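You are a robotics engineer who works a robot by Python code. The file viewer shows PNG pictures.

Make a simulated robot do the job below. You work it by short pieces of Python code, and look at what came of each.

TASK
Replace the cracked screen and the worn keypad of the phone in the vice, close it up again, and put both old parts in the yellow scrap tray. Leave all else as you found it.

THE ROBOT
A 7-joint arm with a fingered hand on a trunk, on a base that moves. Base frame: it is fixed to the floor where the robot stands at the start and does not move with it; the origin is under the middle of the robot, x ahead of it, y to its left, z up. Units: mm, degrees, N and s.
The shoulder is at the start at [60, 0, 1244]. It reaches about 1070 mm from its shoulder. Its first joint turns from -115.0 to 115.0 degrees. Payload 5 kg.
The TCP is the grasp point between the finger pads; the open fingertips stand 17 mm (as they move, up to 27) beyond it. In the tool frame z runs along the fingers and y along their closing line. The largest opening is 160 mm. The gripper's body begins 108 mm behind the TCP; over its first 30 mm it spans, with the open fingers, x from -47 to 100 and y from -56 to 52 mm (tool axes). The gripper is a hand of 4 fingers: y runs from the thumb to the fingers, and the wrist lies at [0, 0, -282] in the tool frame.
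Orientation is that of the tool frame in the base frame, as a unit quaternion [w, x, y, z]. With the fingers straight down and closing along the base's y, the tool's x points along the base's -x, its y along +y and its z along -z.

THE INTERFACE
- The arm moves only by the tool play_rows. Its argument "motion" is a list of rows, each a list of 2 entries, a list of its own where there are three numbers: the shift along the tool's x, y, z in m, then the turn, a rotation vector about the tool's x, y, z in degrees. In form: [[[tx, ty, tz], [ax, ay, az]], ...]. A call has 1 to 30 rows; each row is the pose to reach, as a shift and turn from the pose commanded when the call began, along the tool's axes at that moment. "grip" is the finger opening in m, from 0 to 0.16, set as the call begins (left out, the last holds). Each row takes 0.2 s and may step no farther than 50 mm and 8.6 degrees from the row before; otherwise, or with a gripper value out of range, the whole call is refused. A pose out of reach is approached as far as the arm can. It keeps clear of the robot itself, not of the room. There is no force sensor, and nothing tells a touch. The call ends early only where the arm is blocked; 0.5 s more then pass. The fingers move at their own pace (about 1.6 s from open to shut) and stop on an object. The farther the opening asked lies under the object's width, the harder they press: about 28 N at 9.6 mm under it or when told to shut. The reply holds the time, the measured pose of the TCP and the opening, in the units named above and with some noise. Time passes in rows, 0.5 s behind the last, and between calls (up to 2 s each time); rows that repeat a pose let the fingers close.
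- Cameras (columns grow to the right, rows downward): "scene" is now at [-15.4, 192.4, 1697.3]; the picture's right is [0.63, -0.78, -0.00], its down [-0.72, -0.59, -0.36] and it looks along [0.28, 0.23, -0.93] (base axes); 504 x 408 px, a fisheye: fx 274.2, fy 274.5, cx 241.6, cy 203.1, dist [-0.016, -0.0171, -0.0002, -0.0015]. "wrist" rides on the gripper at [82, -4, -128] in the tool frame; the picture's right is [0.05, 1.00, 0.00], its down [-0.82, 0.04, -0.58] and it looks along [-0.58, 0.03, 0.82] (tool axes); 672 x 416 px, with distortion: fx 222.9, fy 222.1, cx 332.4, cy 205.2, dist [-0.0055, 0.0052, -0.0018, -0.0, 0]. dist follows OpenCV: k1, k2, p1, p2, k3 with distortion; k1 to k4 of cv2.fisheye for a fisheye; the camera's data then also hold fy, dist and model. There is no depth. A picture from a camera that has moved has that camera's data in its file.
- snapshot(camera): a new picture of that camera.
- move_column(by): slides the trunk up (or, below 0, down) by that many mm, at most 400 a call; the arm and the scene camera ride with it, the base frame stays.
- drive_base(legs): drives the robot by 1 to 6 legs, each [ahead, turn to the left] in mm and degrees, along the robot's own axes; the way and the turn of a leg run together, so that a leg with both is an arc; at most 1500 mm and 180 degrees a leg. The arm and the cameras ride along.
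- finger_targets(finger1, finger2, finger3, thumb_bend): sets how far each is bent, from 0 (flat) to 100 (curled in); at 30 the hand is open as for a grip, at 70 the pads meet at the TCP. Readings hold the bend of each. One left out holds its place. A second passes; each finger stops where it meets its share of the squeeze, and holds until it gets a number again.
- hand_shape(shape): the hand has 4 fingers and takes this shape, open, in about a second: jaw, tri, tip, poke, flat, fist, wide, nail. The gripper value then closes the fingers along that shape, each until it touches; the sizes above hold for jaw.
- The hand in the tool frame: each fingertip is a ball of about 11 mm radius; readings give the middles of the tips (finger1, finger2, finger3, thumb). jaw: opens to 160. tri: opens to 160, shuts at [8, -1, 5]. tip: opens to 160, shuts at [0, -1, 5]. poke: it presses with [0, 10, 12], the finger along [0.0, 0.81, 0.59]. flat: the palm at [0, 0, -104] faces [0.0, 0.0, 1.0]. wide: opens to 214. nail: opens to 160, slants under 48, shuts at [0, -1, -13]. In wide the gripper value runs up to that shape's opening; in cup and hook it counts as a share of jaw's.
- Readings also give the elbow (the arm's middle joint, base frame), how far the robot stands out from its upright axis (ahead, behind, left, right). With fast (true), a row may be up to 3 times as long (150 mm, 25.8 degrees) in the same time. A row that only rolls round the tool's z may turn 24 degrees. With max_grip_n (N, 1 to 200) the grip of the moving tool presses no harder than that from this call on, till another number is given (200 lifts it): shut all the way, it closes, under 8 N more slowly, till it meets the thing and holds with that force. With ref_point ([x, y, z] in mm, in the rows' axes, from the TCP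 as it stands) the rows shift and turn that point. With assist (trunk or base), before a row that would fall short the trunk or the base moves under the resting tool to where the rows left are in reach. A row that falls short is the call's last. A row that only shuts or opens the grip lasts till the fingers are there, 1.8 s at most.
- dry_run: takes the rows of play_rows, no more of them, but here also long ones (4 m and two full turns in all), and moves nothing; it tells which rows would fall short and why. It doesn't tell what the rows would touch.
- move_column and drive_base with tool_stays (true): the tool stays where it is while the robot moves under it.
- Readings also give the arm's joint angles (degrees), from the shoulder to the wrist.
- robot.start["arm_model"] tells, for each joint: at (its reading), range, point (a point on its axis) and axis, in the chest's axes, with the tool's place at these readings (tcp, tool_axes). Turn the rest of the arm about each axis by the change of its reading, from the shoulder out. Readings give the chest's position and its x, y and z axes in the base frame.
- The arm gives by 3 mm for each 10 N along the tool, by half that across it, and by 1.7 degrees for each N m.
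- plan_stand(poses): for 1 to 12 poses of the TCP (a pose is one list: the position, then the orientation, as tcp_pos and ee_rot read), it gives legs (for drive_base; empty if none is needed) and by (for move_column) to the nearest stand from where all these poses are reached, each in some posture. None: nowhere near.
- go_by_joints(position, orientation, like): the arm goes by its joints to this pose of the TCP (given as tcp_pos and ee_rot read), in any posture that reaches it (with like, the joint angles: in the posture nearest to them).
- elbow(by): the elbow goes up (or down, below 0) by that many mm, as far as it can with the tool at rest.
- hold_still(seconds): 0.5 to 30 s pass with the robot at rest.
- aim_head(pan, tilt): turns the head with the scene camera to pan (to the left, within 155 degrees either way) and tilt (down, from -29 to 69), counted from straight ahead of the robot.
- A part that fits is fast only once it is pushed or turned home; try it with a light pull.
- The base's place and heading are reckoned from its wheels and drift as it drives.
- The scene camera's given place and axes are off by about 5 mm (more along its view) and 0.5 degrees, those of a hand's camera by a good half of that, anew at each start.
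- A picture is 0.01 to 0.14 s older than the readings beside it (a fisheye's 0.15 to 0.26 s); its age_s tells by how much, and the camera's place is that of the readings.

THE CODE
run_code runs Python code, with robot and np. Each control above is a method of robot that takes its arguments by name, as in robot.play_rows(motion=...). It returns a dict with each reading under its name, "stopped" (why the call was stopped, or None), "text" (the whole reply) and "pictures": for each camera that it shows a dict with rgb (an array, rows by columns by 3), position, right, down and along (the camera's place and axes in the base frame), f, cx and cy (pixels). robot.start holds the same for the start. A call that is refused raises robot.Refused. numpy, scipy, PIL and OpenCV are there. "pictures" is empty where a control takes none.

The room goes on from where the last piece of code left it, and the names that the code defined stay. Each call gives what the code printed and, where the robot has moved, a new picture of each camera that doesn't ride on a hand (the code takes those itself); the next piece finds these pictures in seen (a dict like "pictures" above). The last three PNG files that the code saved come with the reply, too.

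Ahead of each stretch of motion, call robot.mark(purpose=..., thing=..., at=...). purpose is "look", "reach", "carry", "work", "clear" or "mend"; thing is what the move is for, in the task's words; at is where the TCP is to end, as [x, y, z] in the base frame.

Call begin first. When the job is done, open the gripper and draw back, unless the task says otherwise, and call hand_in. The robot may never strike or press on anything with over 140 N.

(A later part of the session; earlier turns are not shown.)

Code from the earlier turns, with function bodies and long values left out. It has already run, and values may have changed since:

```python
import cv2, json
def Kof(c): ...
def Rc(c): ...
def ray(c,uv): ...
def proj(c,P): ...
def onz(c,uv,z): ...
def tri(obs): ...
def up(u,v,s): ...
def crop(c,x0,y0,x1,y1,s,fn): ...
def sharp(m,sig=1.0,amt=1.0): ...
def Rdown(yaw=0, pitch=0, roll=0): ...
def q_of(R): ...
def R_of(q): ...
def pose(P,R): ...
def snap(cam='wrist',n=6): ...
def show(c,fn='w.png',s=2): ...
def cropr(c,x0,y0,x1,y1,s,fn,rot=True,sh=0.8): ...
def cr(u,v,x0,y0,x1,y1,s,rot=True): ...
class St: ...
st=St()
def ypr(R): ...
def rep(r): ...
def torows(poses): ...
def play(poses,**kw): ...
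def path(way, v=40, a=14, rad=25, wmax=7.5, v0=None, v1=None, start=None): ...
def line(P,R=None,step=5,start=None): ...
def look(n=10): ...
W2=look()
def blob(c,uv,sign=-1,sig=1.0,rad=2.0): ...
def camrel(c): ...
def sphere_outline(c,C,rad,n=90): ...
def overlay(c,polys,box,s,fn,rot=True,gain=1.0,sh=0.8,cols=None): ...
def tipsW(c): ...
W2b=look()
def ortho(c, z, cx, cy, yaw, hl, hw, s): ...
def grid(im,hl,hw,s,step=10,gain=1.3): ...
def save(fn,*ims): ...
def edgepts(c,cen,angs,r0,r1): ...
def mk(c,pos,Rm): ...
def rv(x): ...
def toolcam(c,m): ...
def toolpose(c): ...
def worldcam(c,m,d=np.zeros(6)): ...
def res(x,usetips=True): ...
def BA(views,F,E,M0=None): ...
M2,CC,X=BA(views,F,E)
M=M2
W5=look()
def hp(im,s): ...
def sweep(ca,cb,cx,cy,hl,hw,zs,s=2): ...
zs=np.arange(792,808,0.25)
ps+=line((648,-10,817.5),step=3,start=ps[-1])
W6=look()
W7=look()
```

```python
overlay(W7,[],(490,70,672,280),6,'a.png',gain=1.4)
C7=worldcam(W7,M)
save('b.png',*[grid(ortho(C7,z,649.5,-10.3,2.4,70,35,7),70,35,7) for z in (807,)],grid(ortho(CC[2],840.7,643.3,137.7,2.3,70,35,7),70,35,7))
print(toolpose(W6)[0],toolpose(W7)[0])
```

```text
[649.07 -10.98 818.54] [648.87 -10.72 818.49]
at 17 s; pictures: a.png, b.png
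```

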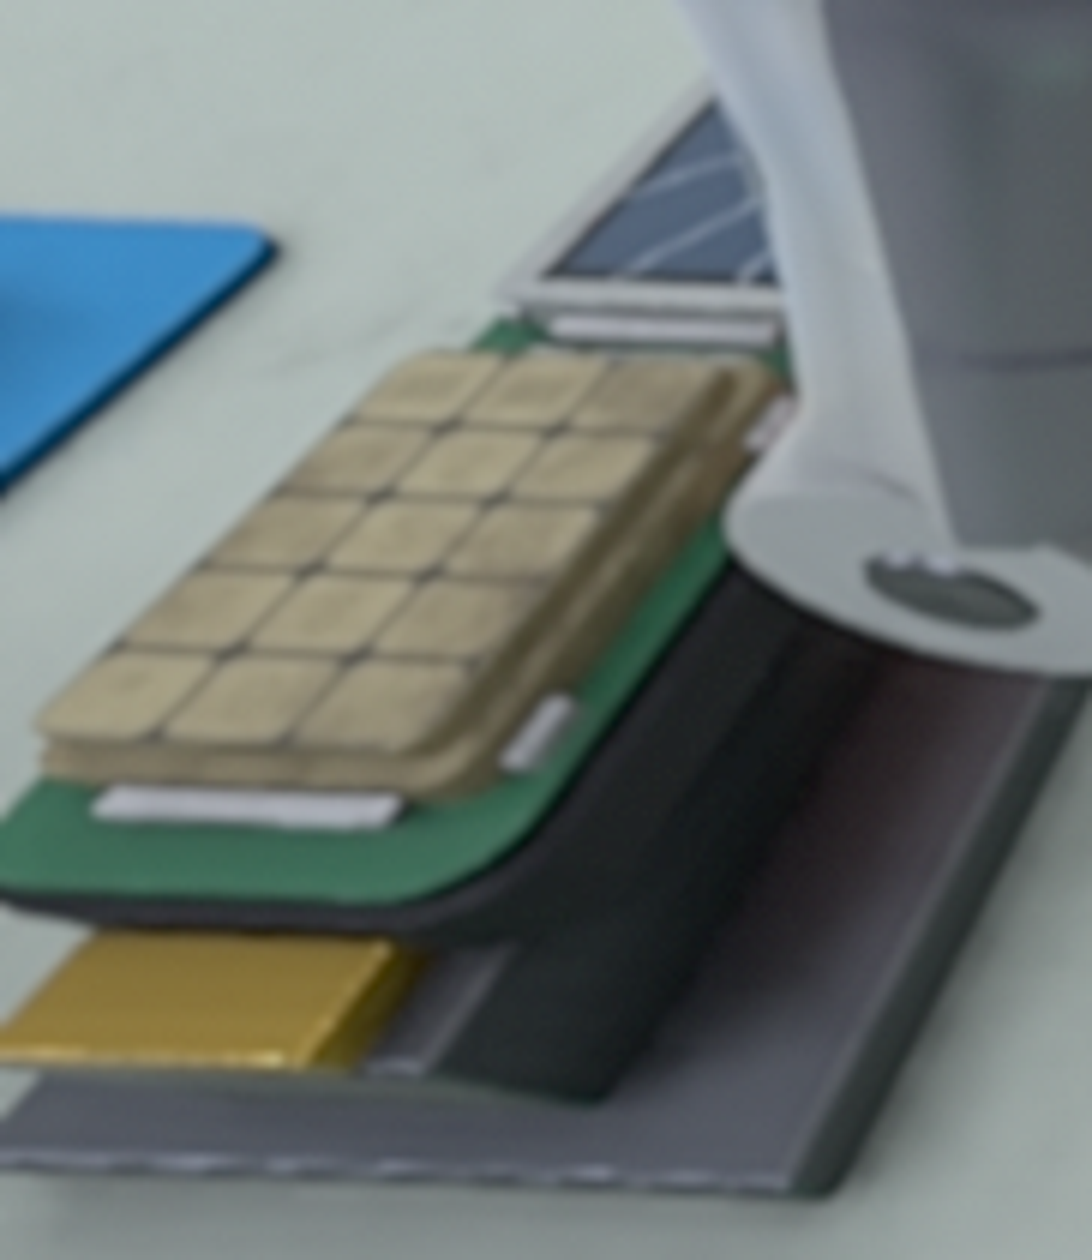

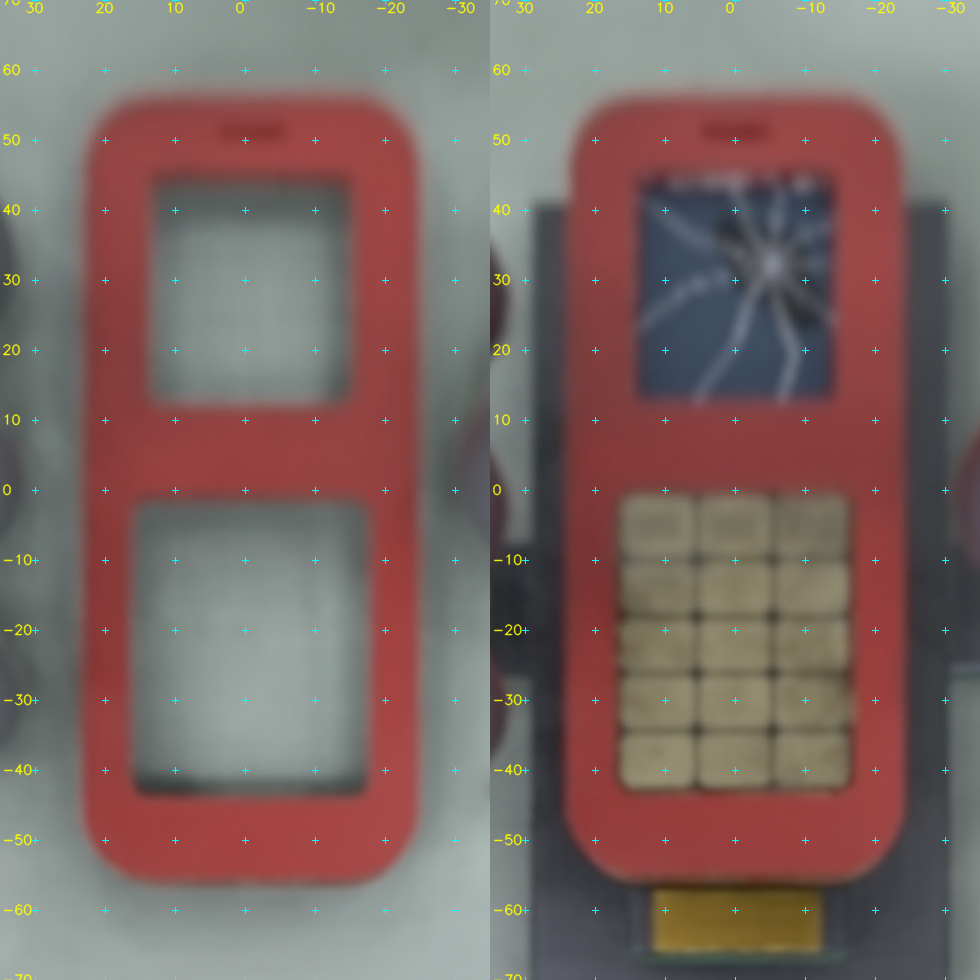

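```python
robot.mark(purpose='reach',thing='metal frame over the screen',at=[664,72,885])
r=play(path([((648,-10,862),None),((664,72,885),None)],v=34,a=14,rad=25))
r=robot.hand_shape(shape='nail'); rep(r); print(r['text'])
W8=look(); show(W8,'b.png')
```

```text
t 18.7 tcp [666.8  72.8 885.6] ypr [ 2.41 -0.   -0.11] | cmd [664.  72. 885.] [ 2.25 -0.    0.  ] gap 58.3 stop None
  tips [[29.9, 40.2, 5.6], [0.1, 39.6, 6.0], [-30.5, 40.0, 6.1], [0.4, -41.4, 3.4]] bend [55.0, 55.0, 55.0, 56.0] chest z 1242.8 q [37.5, 34.9, 2.5, 130.6, -10.8, 16.8, -98.7]
t 19.6 tcp [666.8  72.6 885.5] ypr [ 2.41 -0.    0.  ] | cmd [664.  72. 885.] [ 2.25 -0.    0.  ] gap 160.0 stop None
  tips [[30.4, 120.8, -11.9], [-1.0, 90.1, 7.0], [-29.9, 121.3, -12.2], [-0.1, -88.9, 7.1]] bend [5.0, 30.0, 6.0, 31.0] chest z 1242.8 q [37.8, 35.0, 2.6, 130.6, -10.7, 16.7, -98.8]
t: 19.6
tcp_pos: [666.8, 72.6, 885.5]
ee_rot: [0.0, -0.021, 1.0, 0.0]
finger_gap: 160.0
shape: nail
bend: [5.0, 30.0, 6.0, 31.0]
fingertips: [[30.4, 120.8, -11.9], [-1.0, 90.1, 7.0], [-29.9, 121.3, -12.2], [-0.1, -88.9, 7.1]]
joint angles: [37.8, 35.0, 2.6, 130.6, -10.7, 16.7, -98.8]
elbow: [531.2, 85.2, 1537.2]
trunk travel left (down, up): [-853.0, 137.0]
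robot x, y, heading: [227.6, 104.3, 26.9]
stands out: [472.0, 302.0, 345.0, 345.0]
chest position: [226.9, 101.5, 1242.8]
chest axes: [[0.8907, 0.4546, 0.0], [-0.4546, 0.8907, 0.0001], [0.0001, 0.0, 1.0]]
head pan, tilt: [-28.0, 55.0]
at 20 s; pictures: scene, b.png
```

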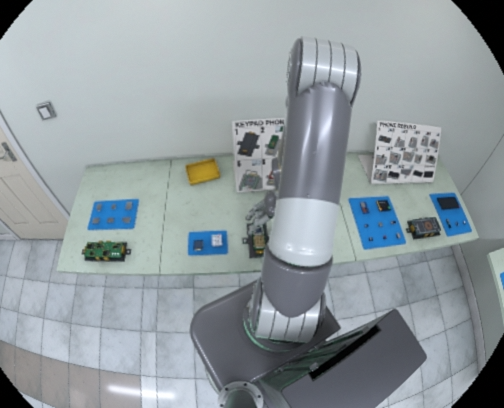

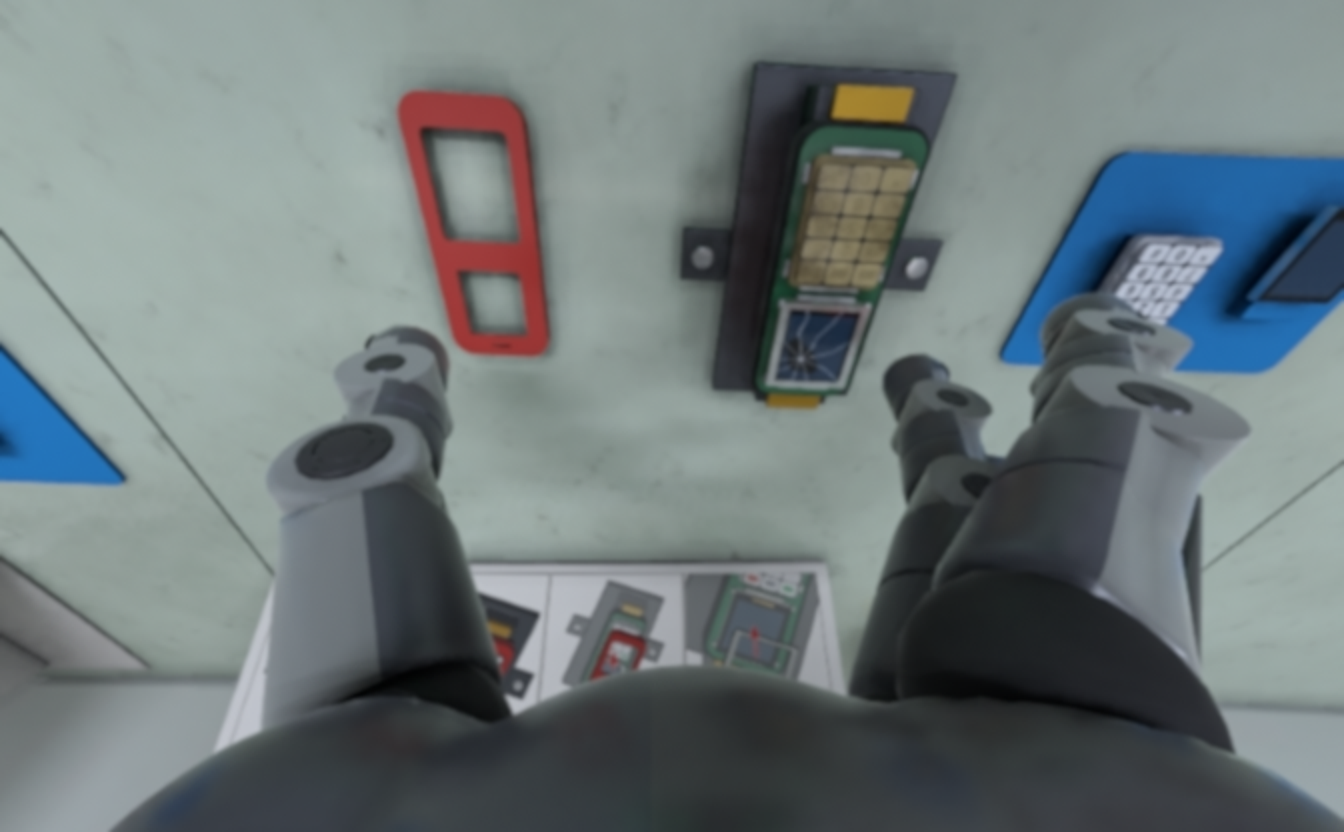

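```python
C8=worldcam(W8,M)
overlay(W8,[],(365,120,460,215),12,'a.png',gain=1.2,sh=1.2)
overlay(W8,[],(375,50,480,160),10,'b.png',gain=1.2,sh=1.2)
PH=(643.3,137.7,2.3)
save('c.png',*[grid(ortho(c,z,*PH,62,28,9),62,28,9) for c,z in ((C8,839),(C7,839))])
```

```text
at 20 s; pictures: a.png, b.png, c.png
```

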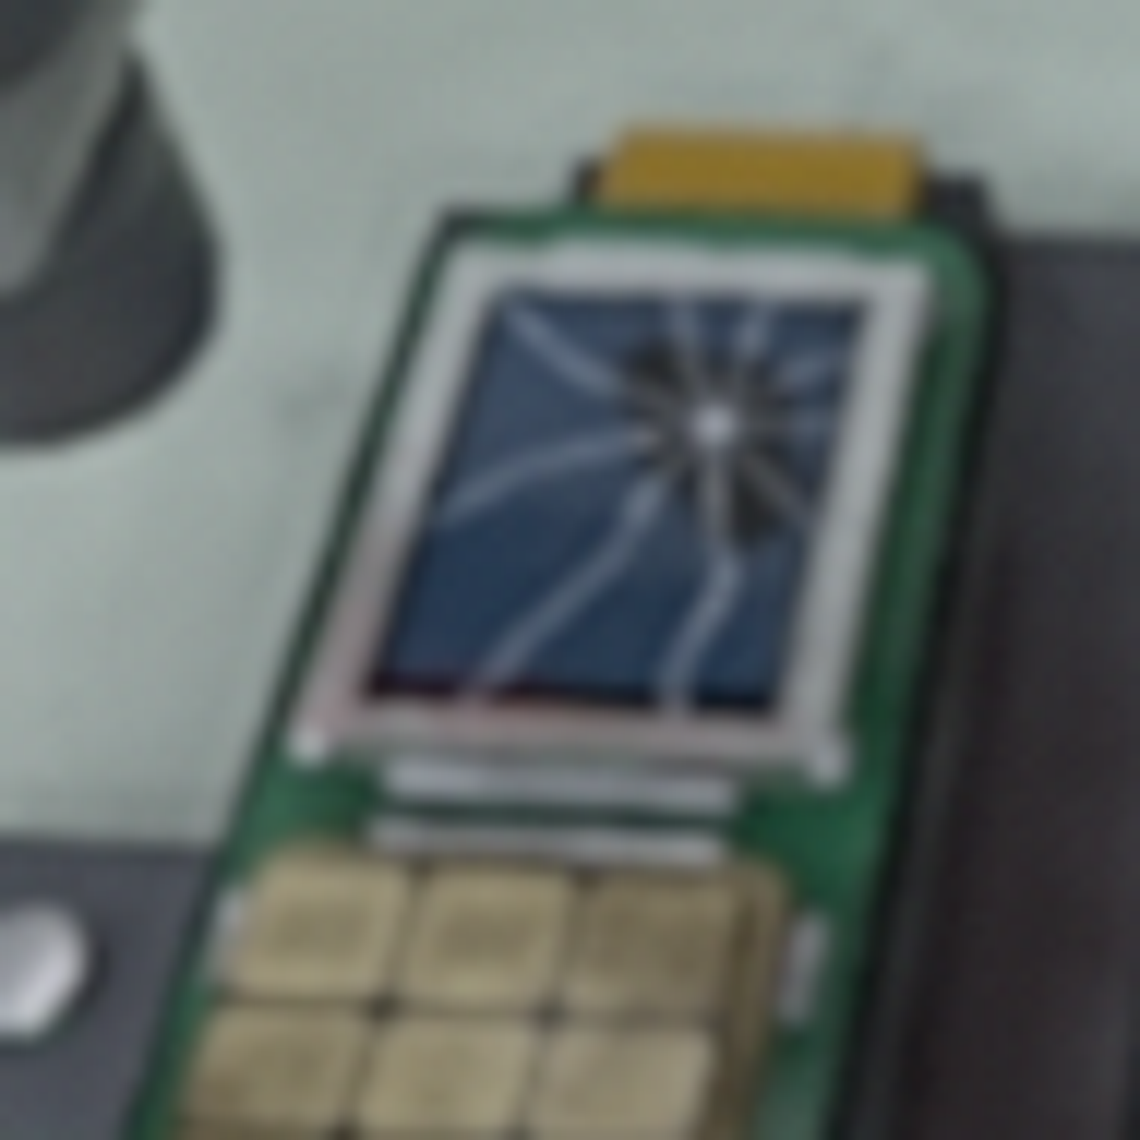

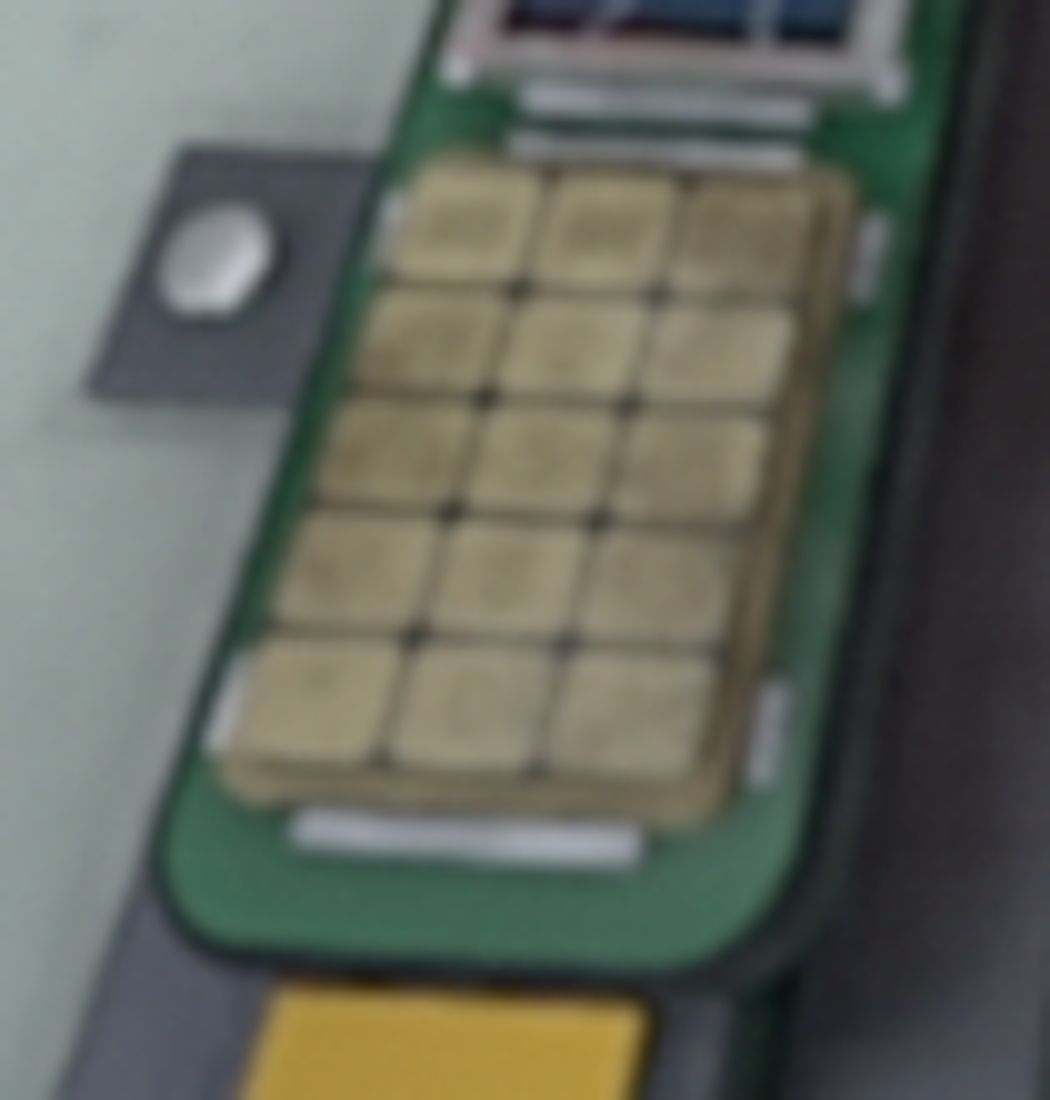

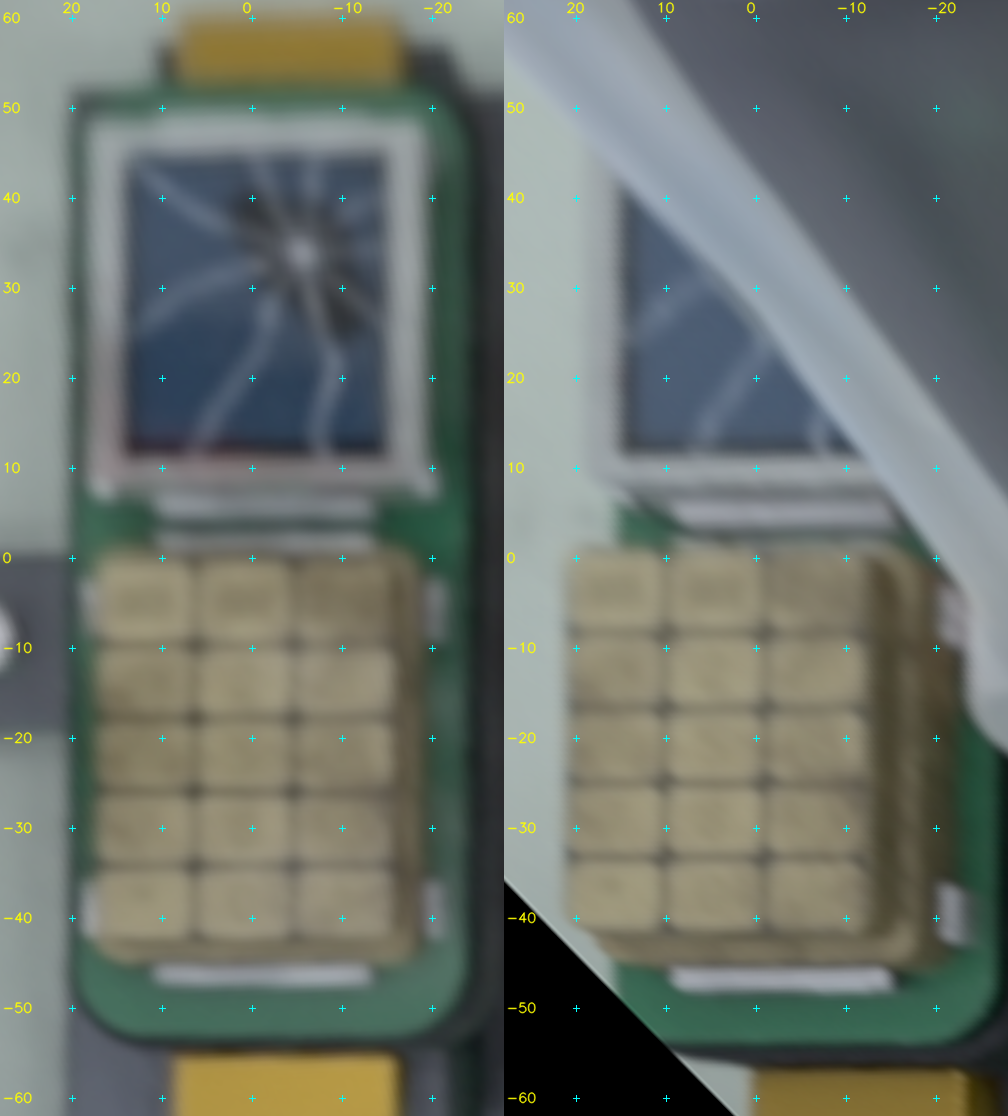

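```python
def ph(u,v,z,PHH=None):
    cx,cy,yw=PHH or PH; a=np.radians(yw); return np.array([cx+u*np.cos(a)-v*np.sin(a),cy+u*np.sin(a)+v*np.cos(a),z])
print(ph(28.5,0,870))
robot.mark(purpose='reach',thing='metal frame over the screen',at=list(ph(28.5,0,866)))
r=play(path([((670,138,885),None),((670,138.5,868),None)],v=16,a=8,rad=15),grip=0.046)
W9=look(); overlay(W9,[sphere_outline(toolcam(W9,M),C,rr) for C,rr in zip(W9['tips'],(10,10,10,12.5))],(240,90,440,270),6,'a.png',gain=1.4); show(W9,'b.png')
```

```text
[671.78 138.84 870.  ]
t 21.5 tcp [671.1 137.6 866.8] ypr [ 2.41 -0.   -0.11] | cmd [670.  138.5 868. ] [ 2.25 -0.    0.  ] gap 59.8 stop None
  tips [[29.5, 124.7, -14.9], [-0.3, 34.3, -10.9], [-29.6, 124.6, -14.5], [0.1, -49.0, 3.7]] bend [1.0, 62.0, 1.0, 50.0] chest z 1242.8 q [27.1, 38.0, 1.5, 129.8, -8.6, 14.1, -89.9]
at 22 s; pictures: scene, a.png, b.png
```

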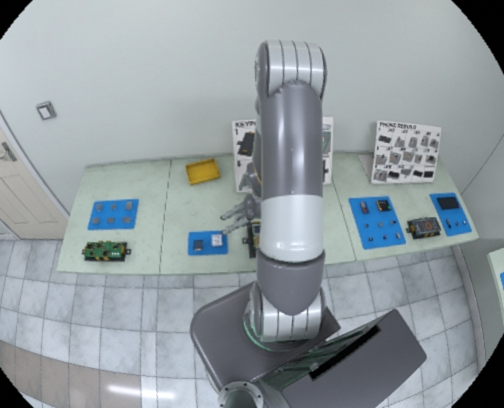

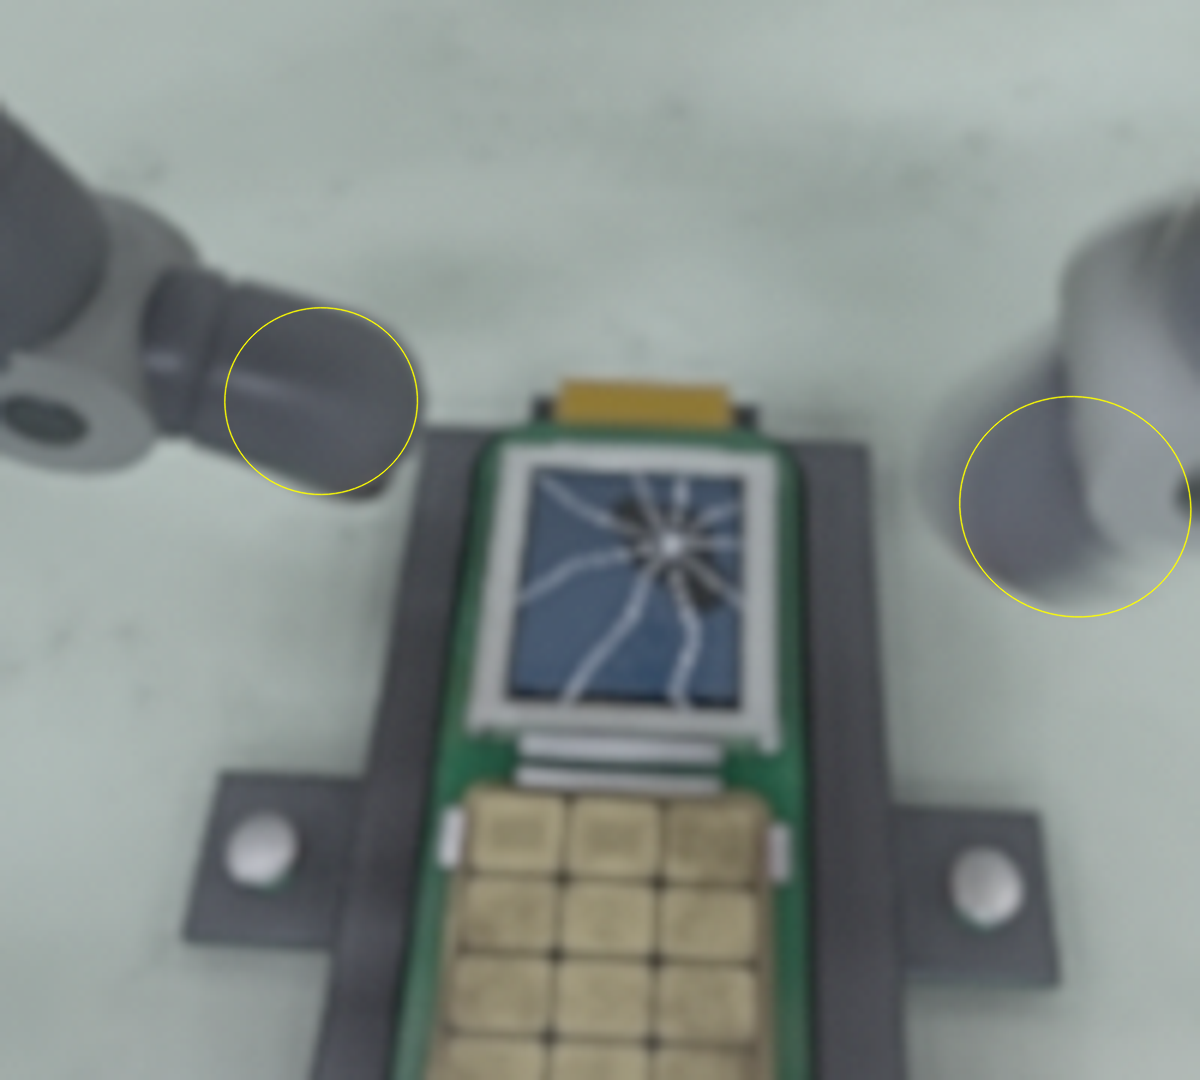

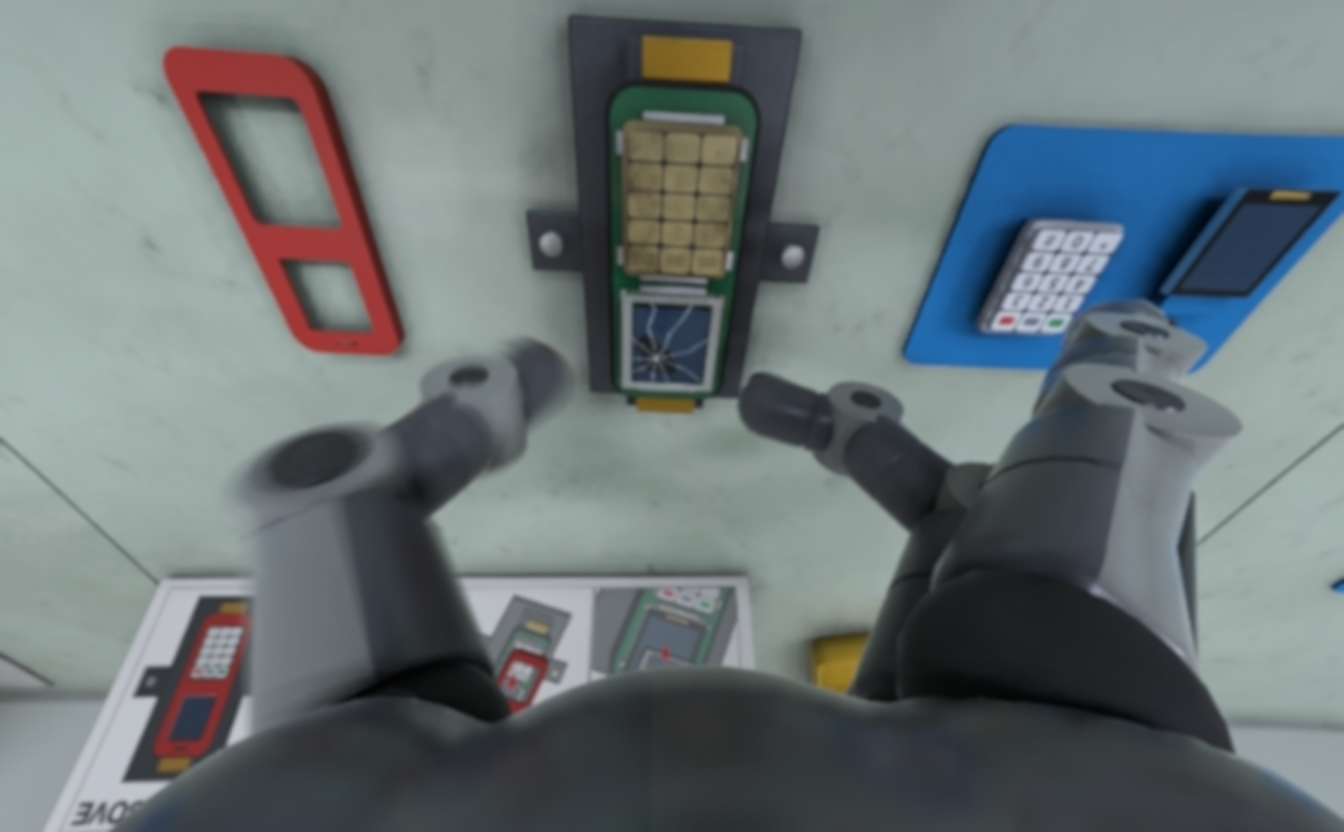

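```python
print(robot.dry_run(motion=[[[0,0,0],[0,0,0]]])['text'])
W9=look(); print(W9['position'], toolpose(W9)[0])
overlay(W9,[],(240,140,440,250),6,'a.png',gain=1.7)
overlay(W9,[],(295,120,385,215),12,'b.png',gain=1.2,sh=1.2)
overlay(W9,[],(470,80,672,190),7,'c.png',gain=1.2,sh=1.0)
```

```text
every row is in reach
fingertips at the last pose, as now bent (base frame): [[636.0, 261.0, 882.0], [669.0, 171.0, 880.0], [696.0, 264.0, 883.0], [672.0, 101.0, 878.0]]
[589.6 130.5 995.2] [671.42 137.42 867.01]
at 22 s; pictures: scene, a.png, b.png, c.png
```

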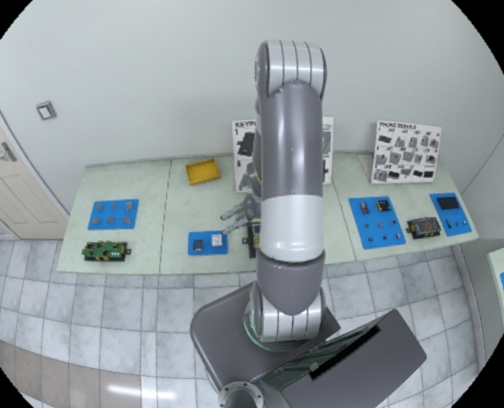

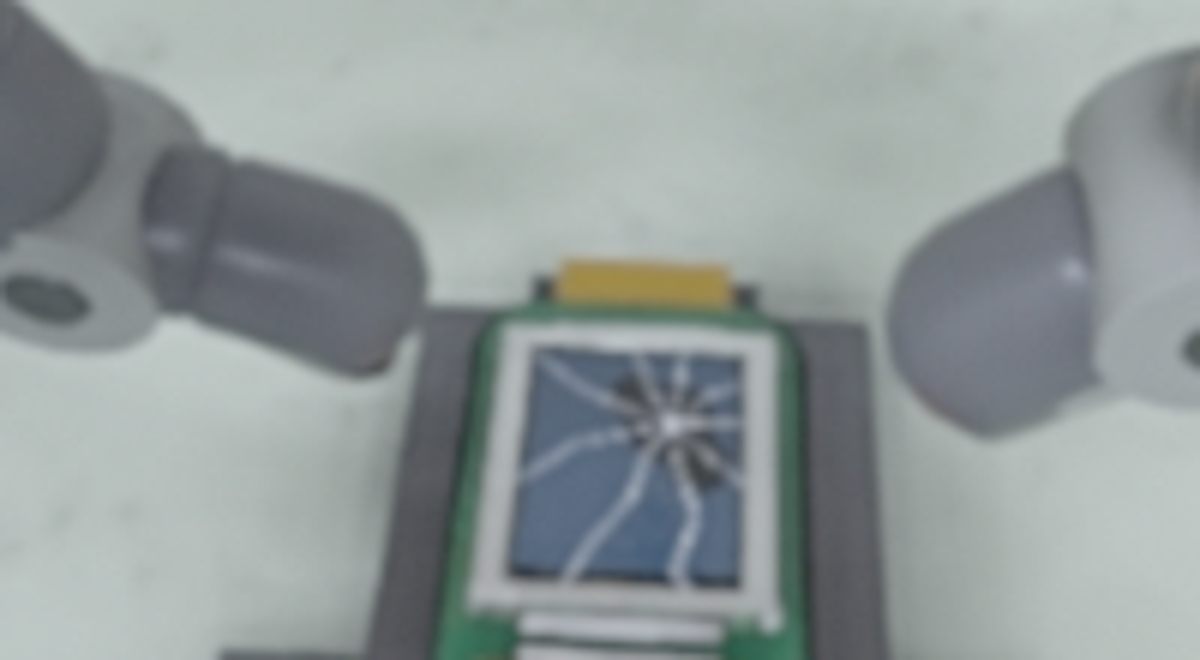

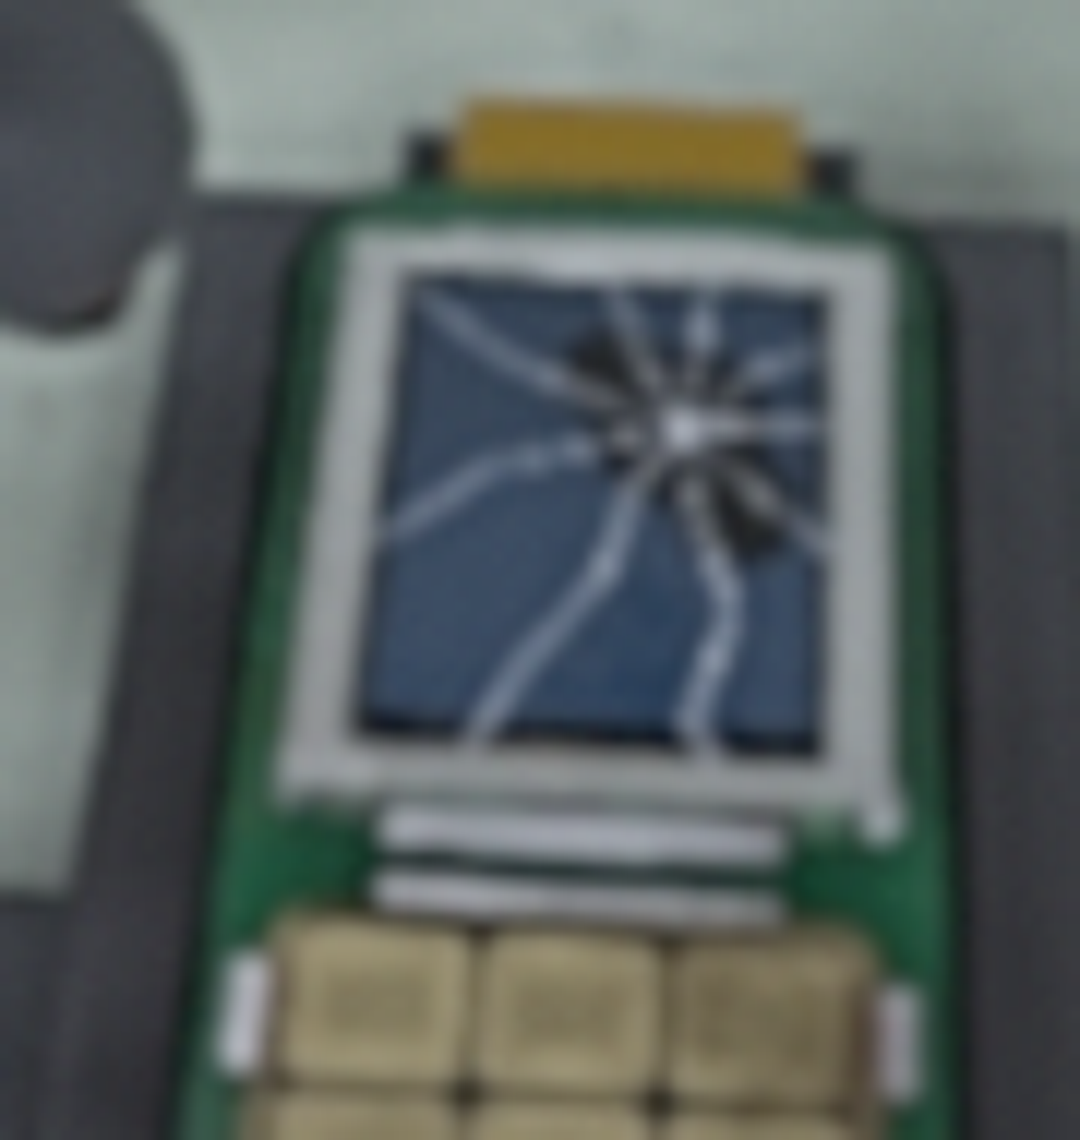

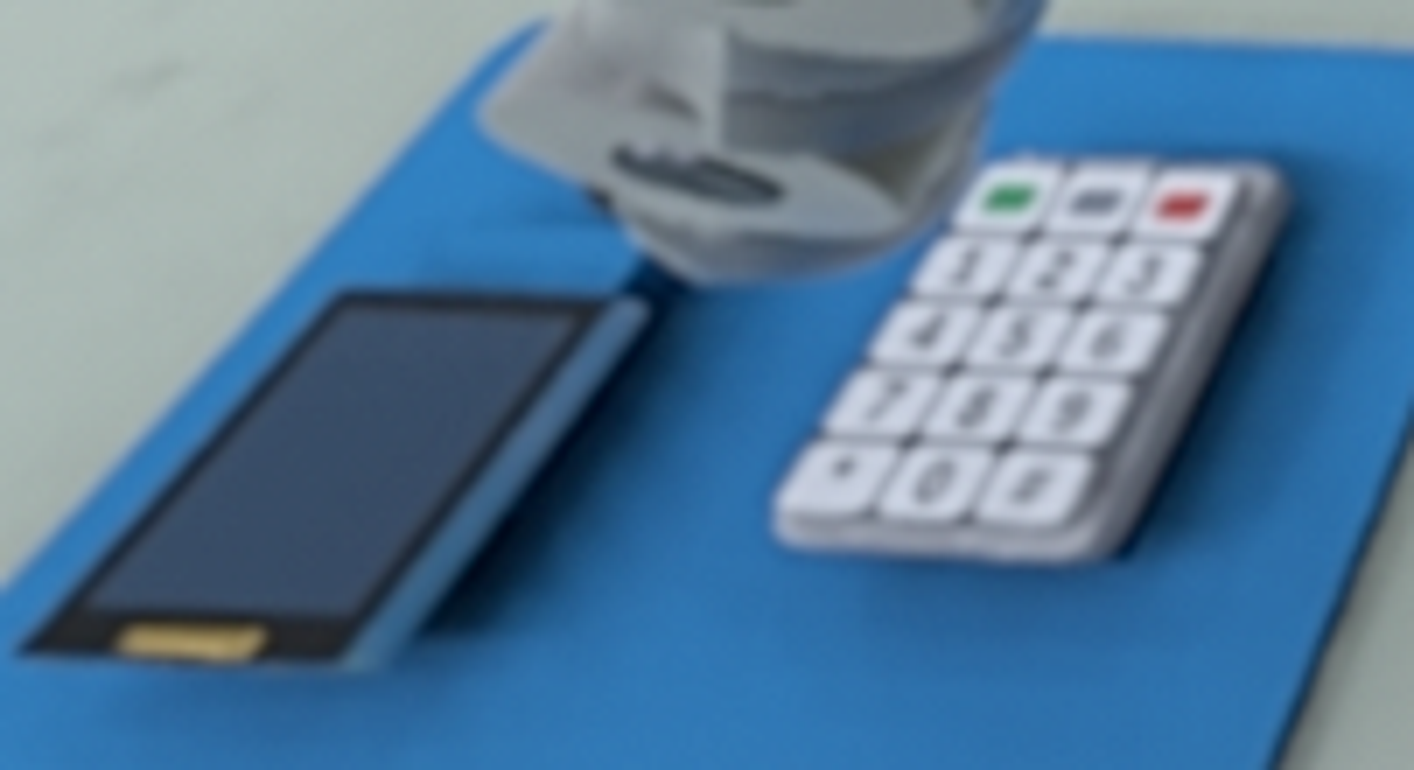

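```python
overlay(W2b,[],(378,125,448,235),11,'a.png',gain=2.2,sh=1.5)
overlay(W7,[],(365,125,435,250),10,'b.png',gain=2.2,sh=1.5)
overlay(W9,[],(360,175,440,235),14,'c.png',gain=2.4,sh=1.5)
```

```text
at 22 s; pictures: a.png, b.png, c.png
```

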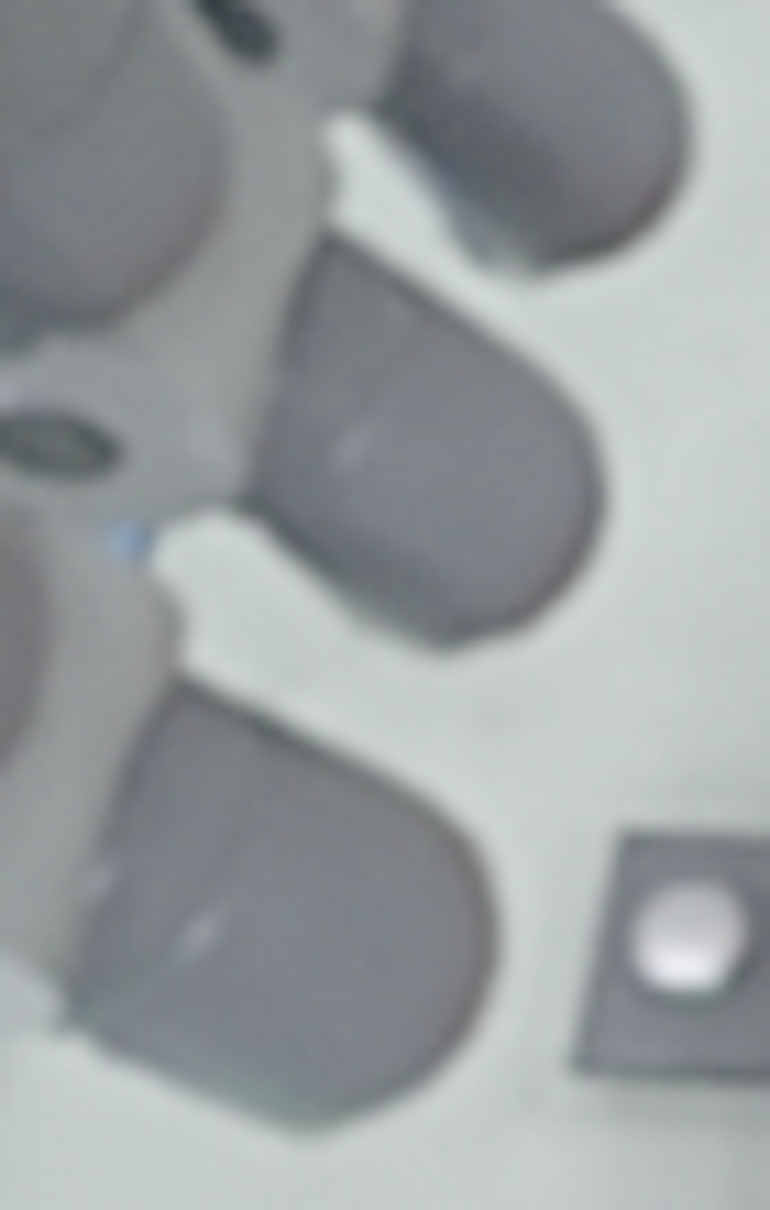

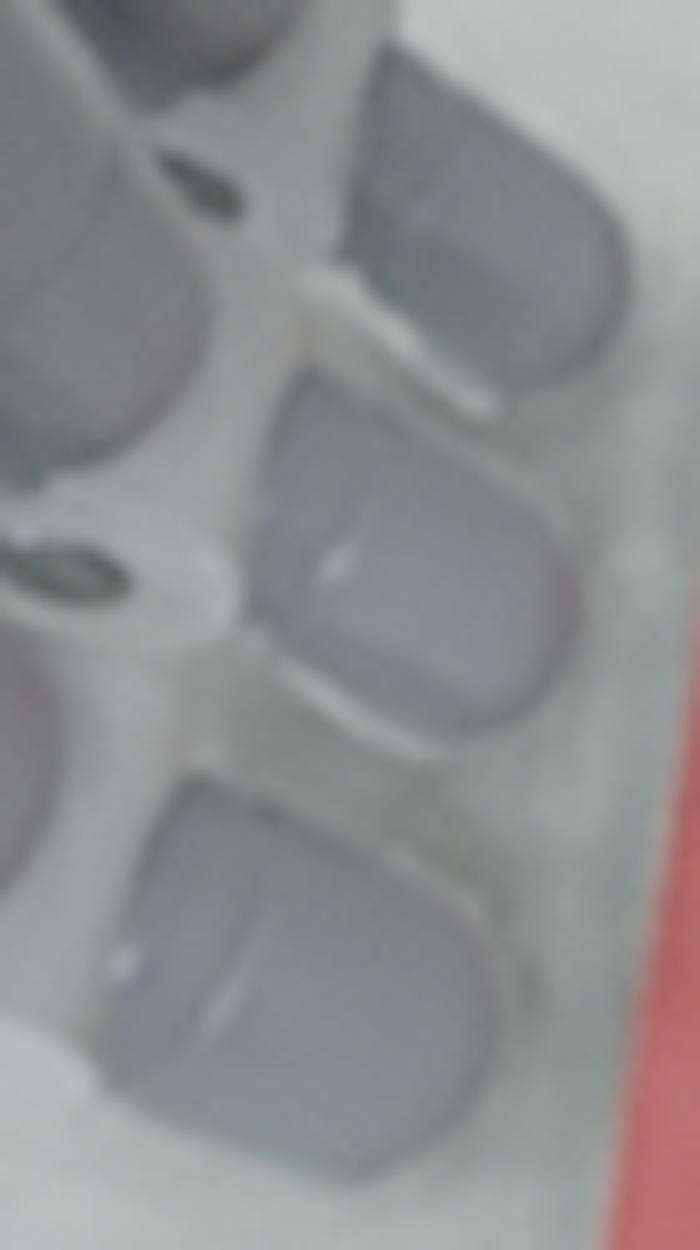

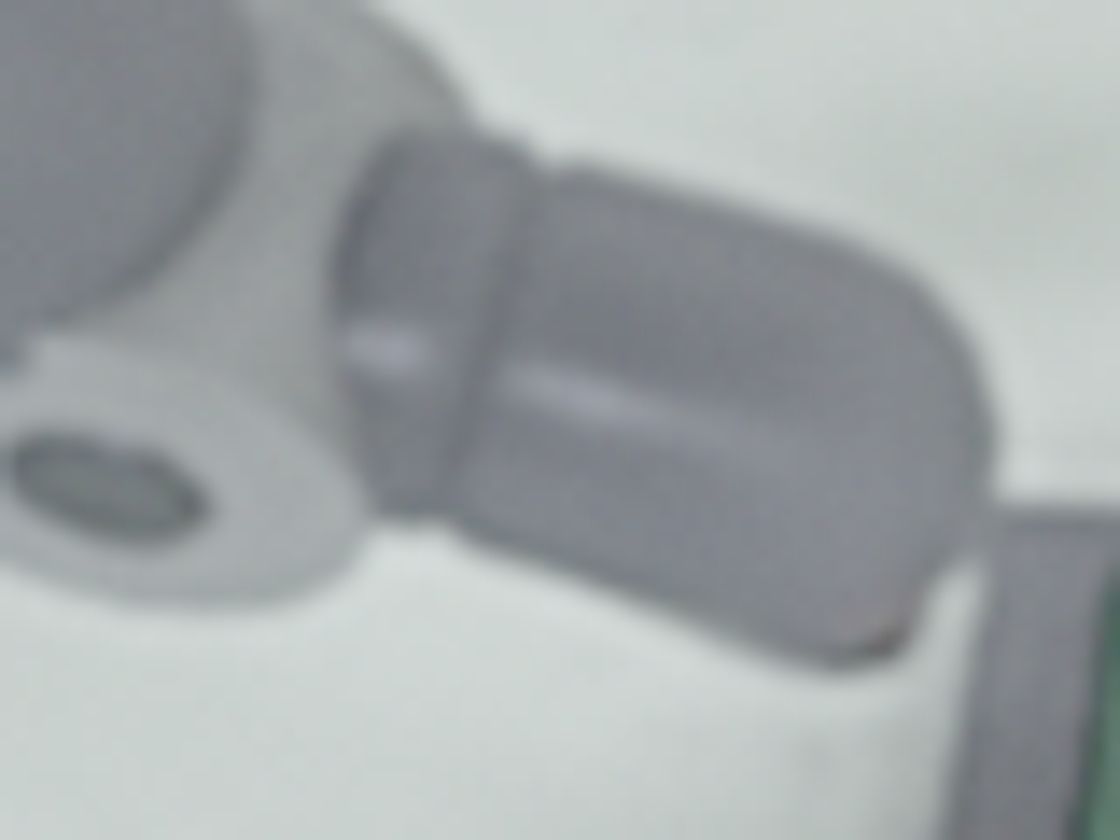

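```python
TC=toolcam(W2,M)
def multi(uvs,xs):
    ob=[(mk(TC,TC['position']-np.array([x,0,0]),Rc(TC)),uv) for uv,x in zip(uvs,xs)]; return tri(ob)
Ba=(378,125,448,235,11);Bb=(365,125,435,250,10);Bc=(360,175,440,235,14)
print('corner W2',multi([cr(315,1137,*Ba),cr(447,655,*Ba),cr(530,280,*Ba)],[30,0,-30]),'tip',W2['tips'][1])
Bo=(370,120,470,250,9)
print('disc W2',multi([cr(50,936,*Bo),cr(232,497,*Bo),cr(392,155,*Bo)],[30,0,-30]))
print('corner W7',multi([cr(352,1186,*Bb),cr(455,742,*Bb),cr(520,395,*Bb)],[30,0,-30]),'tip',W7['tips'][1])
print('disc W7',multi([cr(55,572,*Bb),cr(202,187,*Bb)],[0,-30]))
def onx(uv,x):
    d=ray(TC,uv)[0]; return TC['position']+d*(x-TC['position'][0])/d[0]
for x in (0,3,5,7,9,10,11):
    print(x,'corner',onx(cr(890,660,*Bc),x),onx(cr(835,676,*Bc),x),'disc',onx(cr(108,488,*Bc),x),'thumb corner',onx(cr(990,438,240,140,440,250,6),x))
print(robot.dry_run(motion=[[[0,0,0],[0,0,0]]]))
```

```text
corner W2 (array([ 9.41, 52.17, 10.93]), [array([0.6, 0.3]), array([ 0.8, -0.4]), array([-1.1, -0. ])]) tip [ 0.7 52.1  6.5]
disc W2 (array([ 12.33,  63.99, -18.77]), [array([-1.2, -0.7]), array([-0.9,  0.3]), array([1.6, 0.4])])
corner W7 (array([ 9.84, 38.81,  8.19]), [array([0.1, 0.2]), array([ 0.6, -0.2]), array([-0.6,  0. ])]) tip [ 0.2 40.8  5.9]
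disc W7 (array([ 14.09,  54.67, -19.56]), [array([-0.5, -0.2]), array([0.5, 0.2])])
0 corner [ 0.   30.86  7.57] [ 0.   33.98  9.42] disc [ 0.   66.16 -5.58] thumb corner [  0.   -42.57  17.2 ]
3 corner [ 3.   29.54  2.43] [ 3.   32.55  4.21] disc [  3.    63.52 -10.22] thumb corner [  3.   -41.1   11.69]
5 corner [ 5.   28.67 -1.  ] [ 5.   31.6   0.74] disc [  5.    61.75 -13.32] thumb corner [  5.   -40.13   8.02]
7 corner [ 7.   27.79 -4.43] [ 7.   30.64 -2.74] disc [  7.    59.99 -16.42] thumb corner [  7.   -39.15   4.35]
9 corner [ 9.   26.92 -7.86] [ 9.   29.69 -6.21] disc [  9.    58.22 -19.52] thumb corner [  9.   -38.18   0.68]
10 corner [10.   26.48 -9.57] [10.   29.21 -7.95] disc [ 10.    57.34 -21.07] thumb corner [ 10.   -37.69  -1.16]
11 corner [ 11.    26.04 -11.28] [11.   28.74 -9.69] disc [ 11.    56.45 -22.61] thumb corner [ 11.  -37.2  -3. ]
{'stopped': None, 'text': 'every row is in reach\nfingertips at the last pose, as now bent (base frame): [[636.0, 261.0, 882.0], [669.0, 171.0, 880.0], [696.0, 264.0, 883.0], [672.0, 101.0, 878.0]]', 'every row is in reach': '', 'fingertips at the last pose, as now bent (base frame)': [[636.0, 261.0, 882.0], [669.0, 171.0, 880.0], [696.0, 264.0, 883.0], [672.0, 101.0, 878.0]], 'pictures': {}}
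at 22 s; pictures: scene
```

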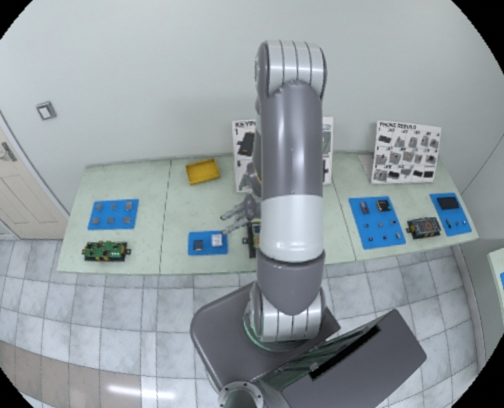

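```python
r=robot.hold_still(seconds=0.5); rep(r)
W9=look()
overlay(W9,[sphere_outline(TC,C,rr) for C,rr in zip(W9['tips'],(10,10,10,12.5))],(190,150,450,250),5,'a.png',gain=2.0,sh=1.2)
overlay(W9,[],(205,160,305,240),12,'b.png',gain=2.2,sh=1.5)
overlay(W7,[],(205,150,305,240),11,'c.png',gain=2.2,sh=1.5)
```

```text
t 22.3 tcp [670.7 137.6 867. ] ypr [ 2.41 -0.    0.  ] | cmd [670.  138.5 868. ] [ 2.25 -0.    0.  ] gap 47.6 stop None
  tips [[29.4, 123.5, -14.6], [-0.1, 32.1, -11.6], [-29.6, 123.0, -13.5], [-0.2, -37.1, -10.9]] bend [2.0, 64.0, 2.0, 50.0] chest z 1242.8 q [27.1, 38.0, 1.5, 129.8, -8.6, 14.1, -89.9]
at 22 s; pictures: scene, a.png, b.png, c.png
```

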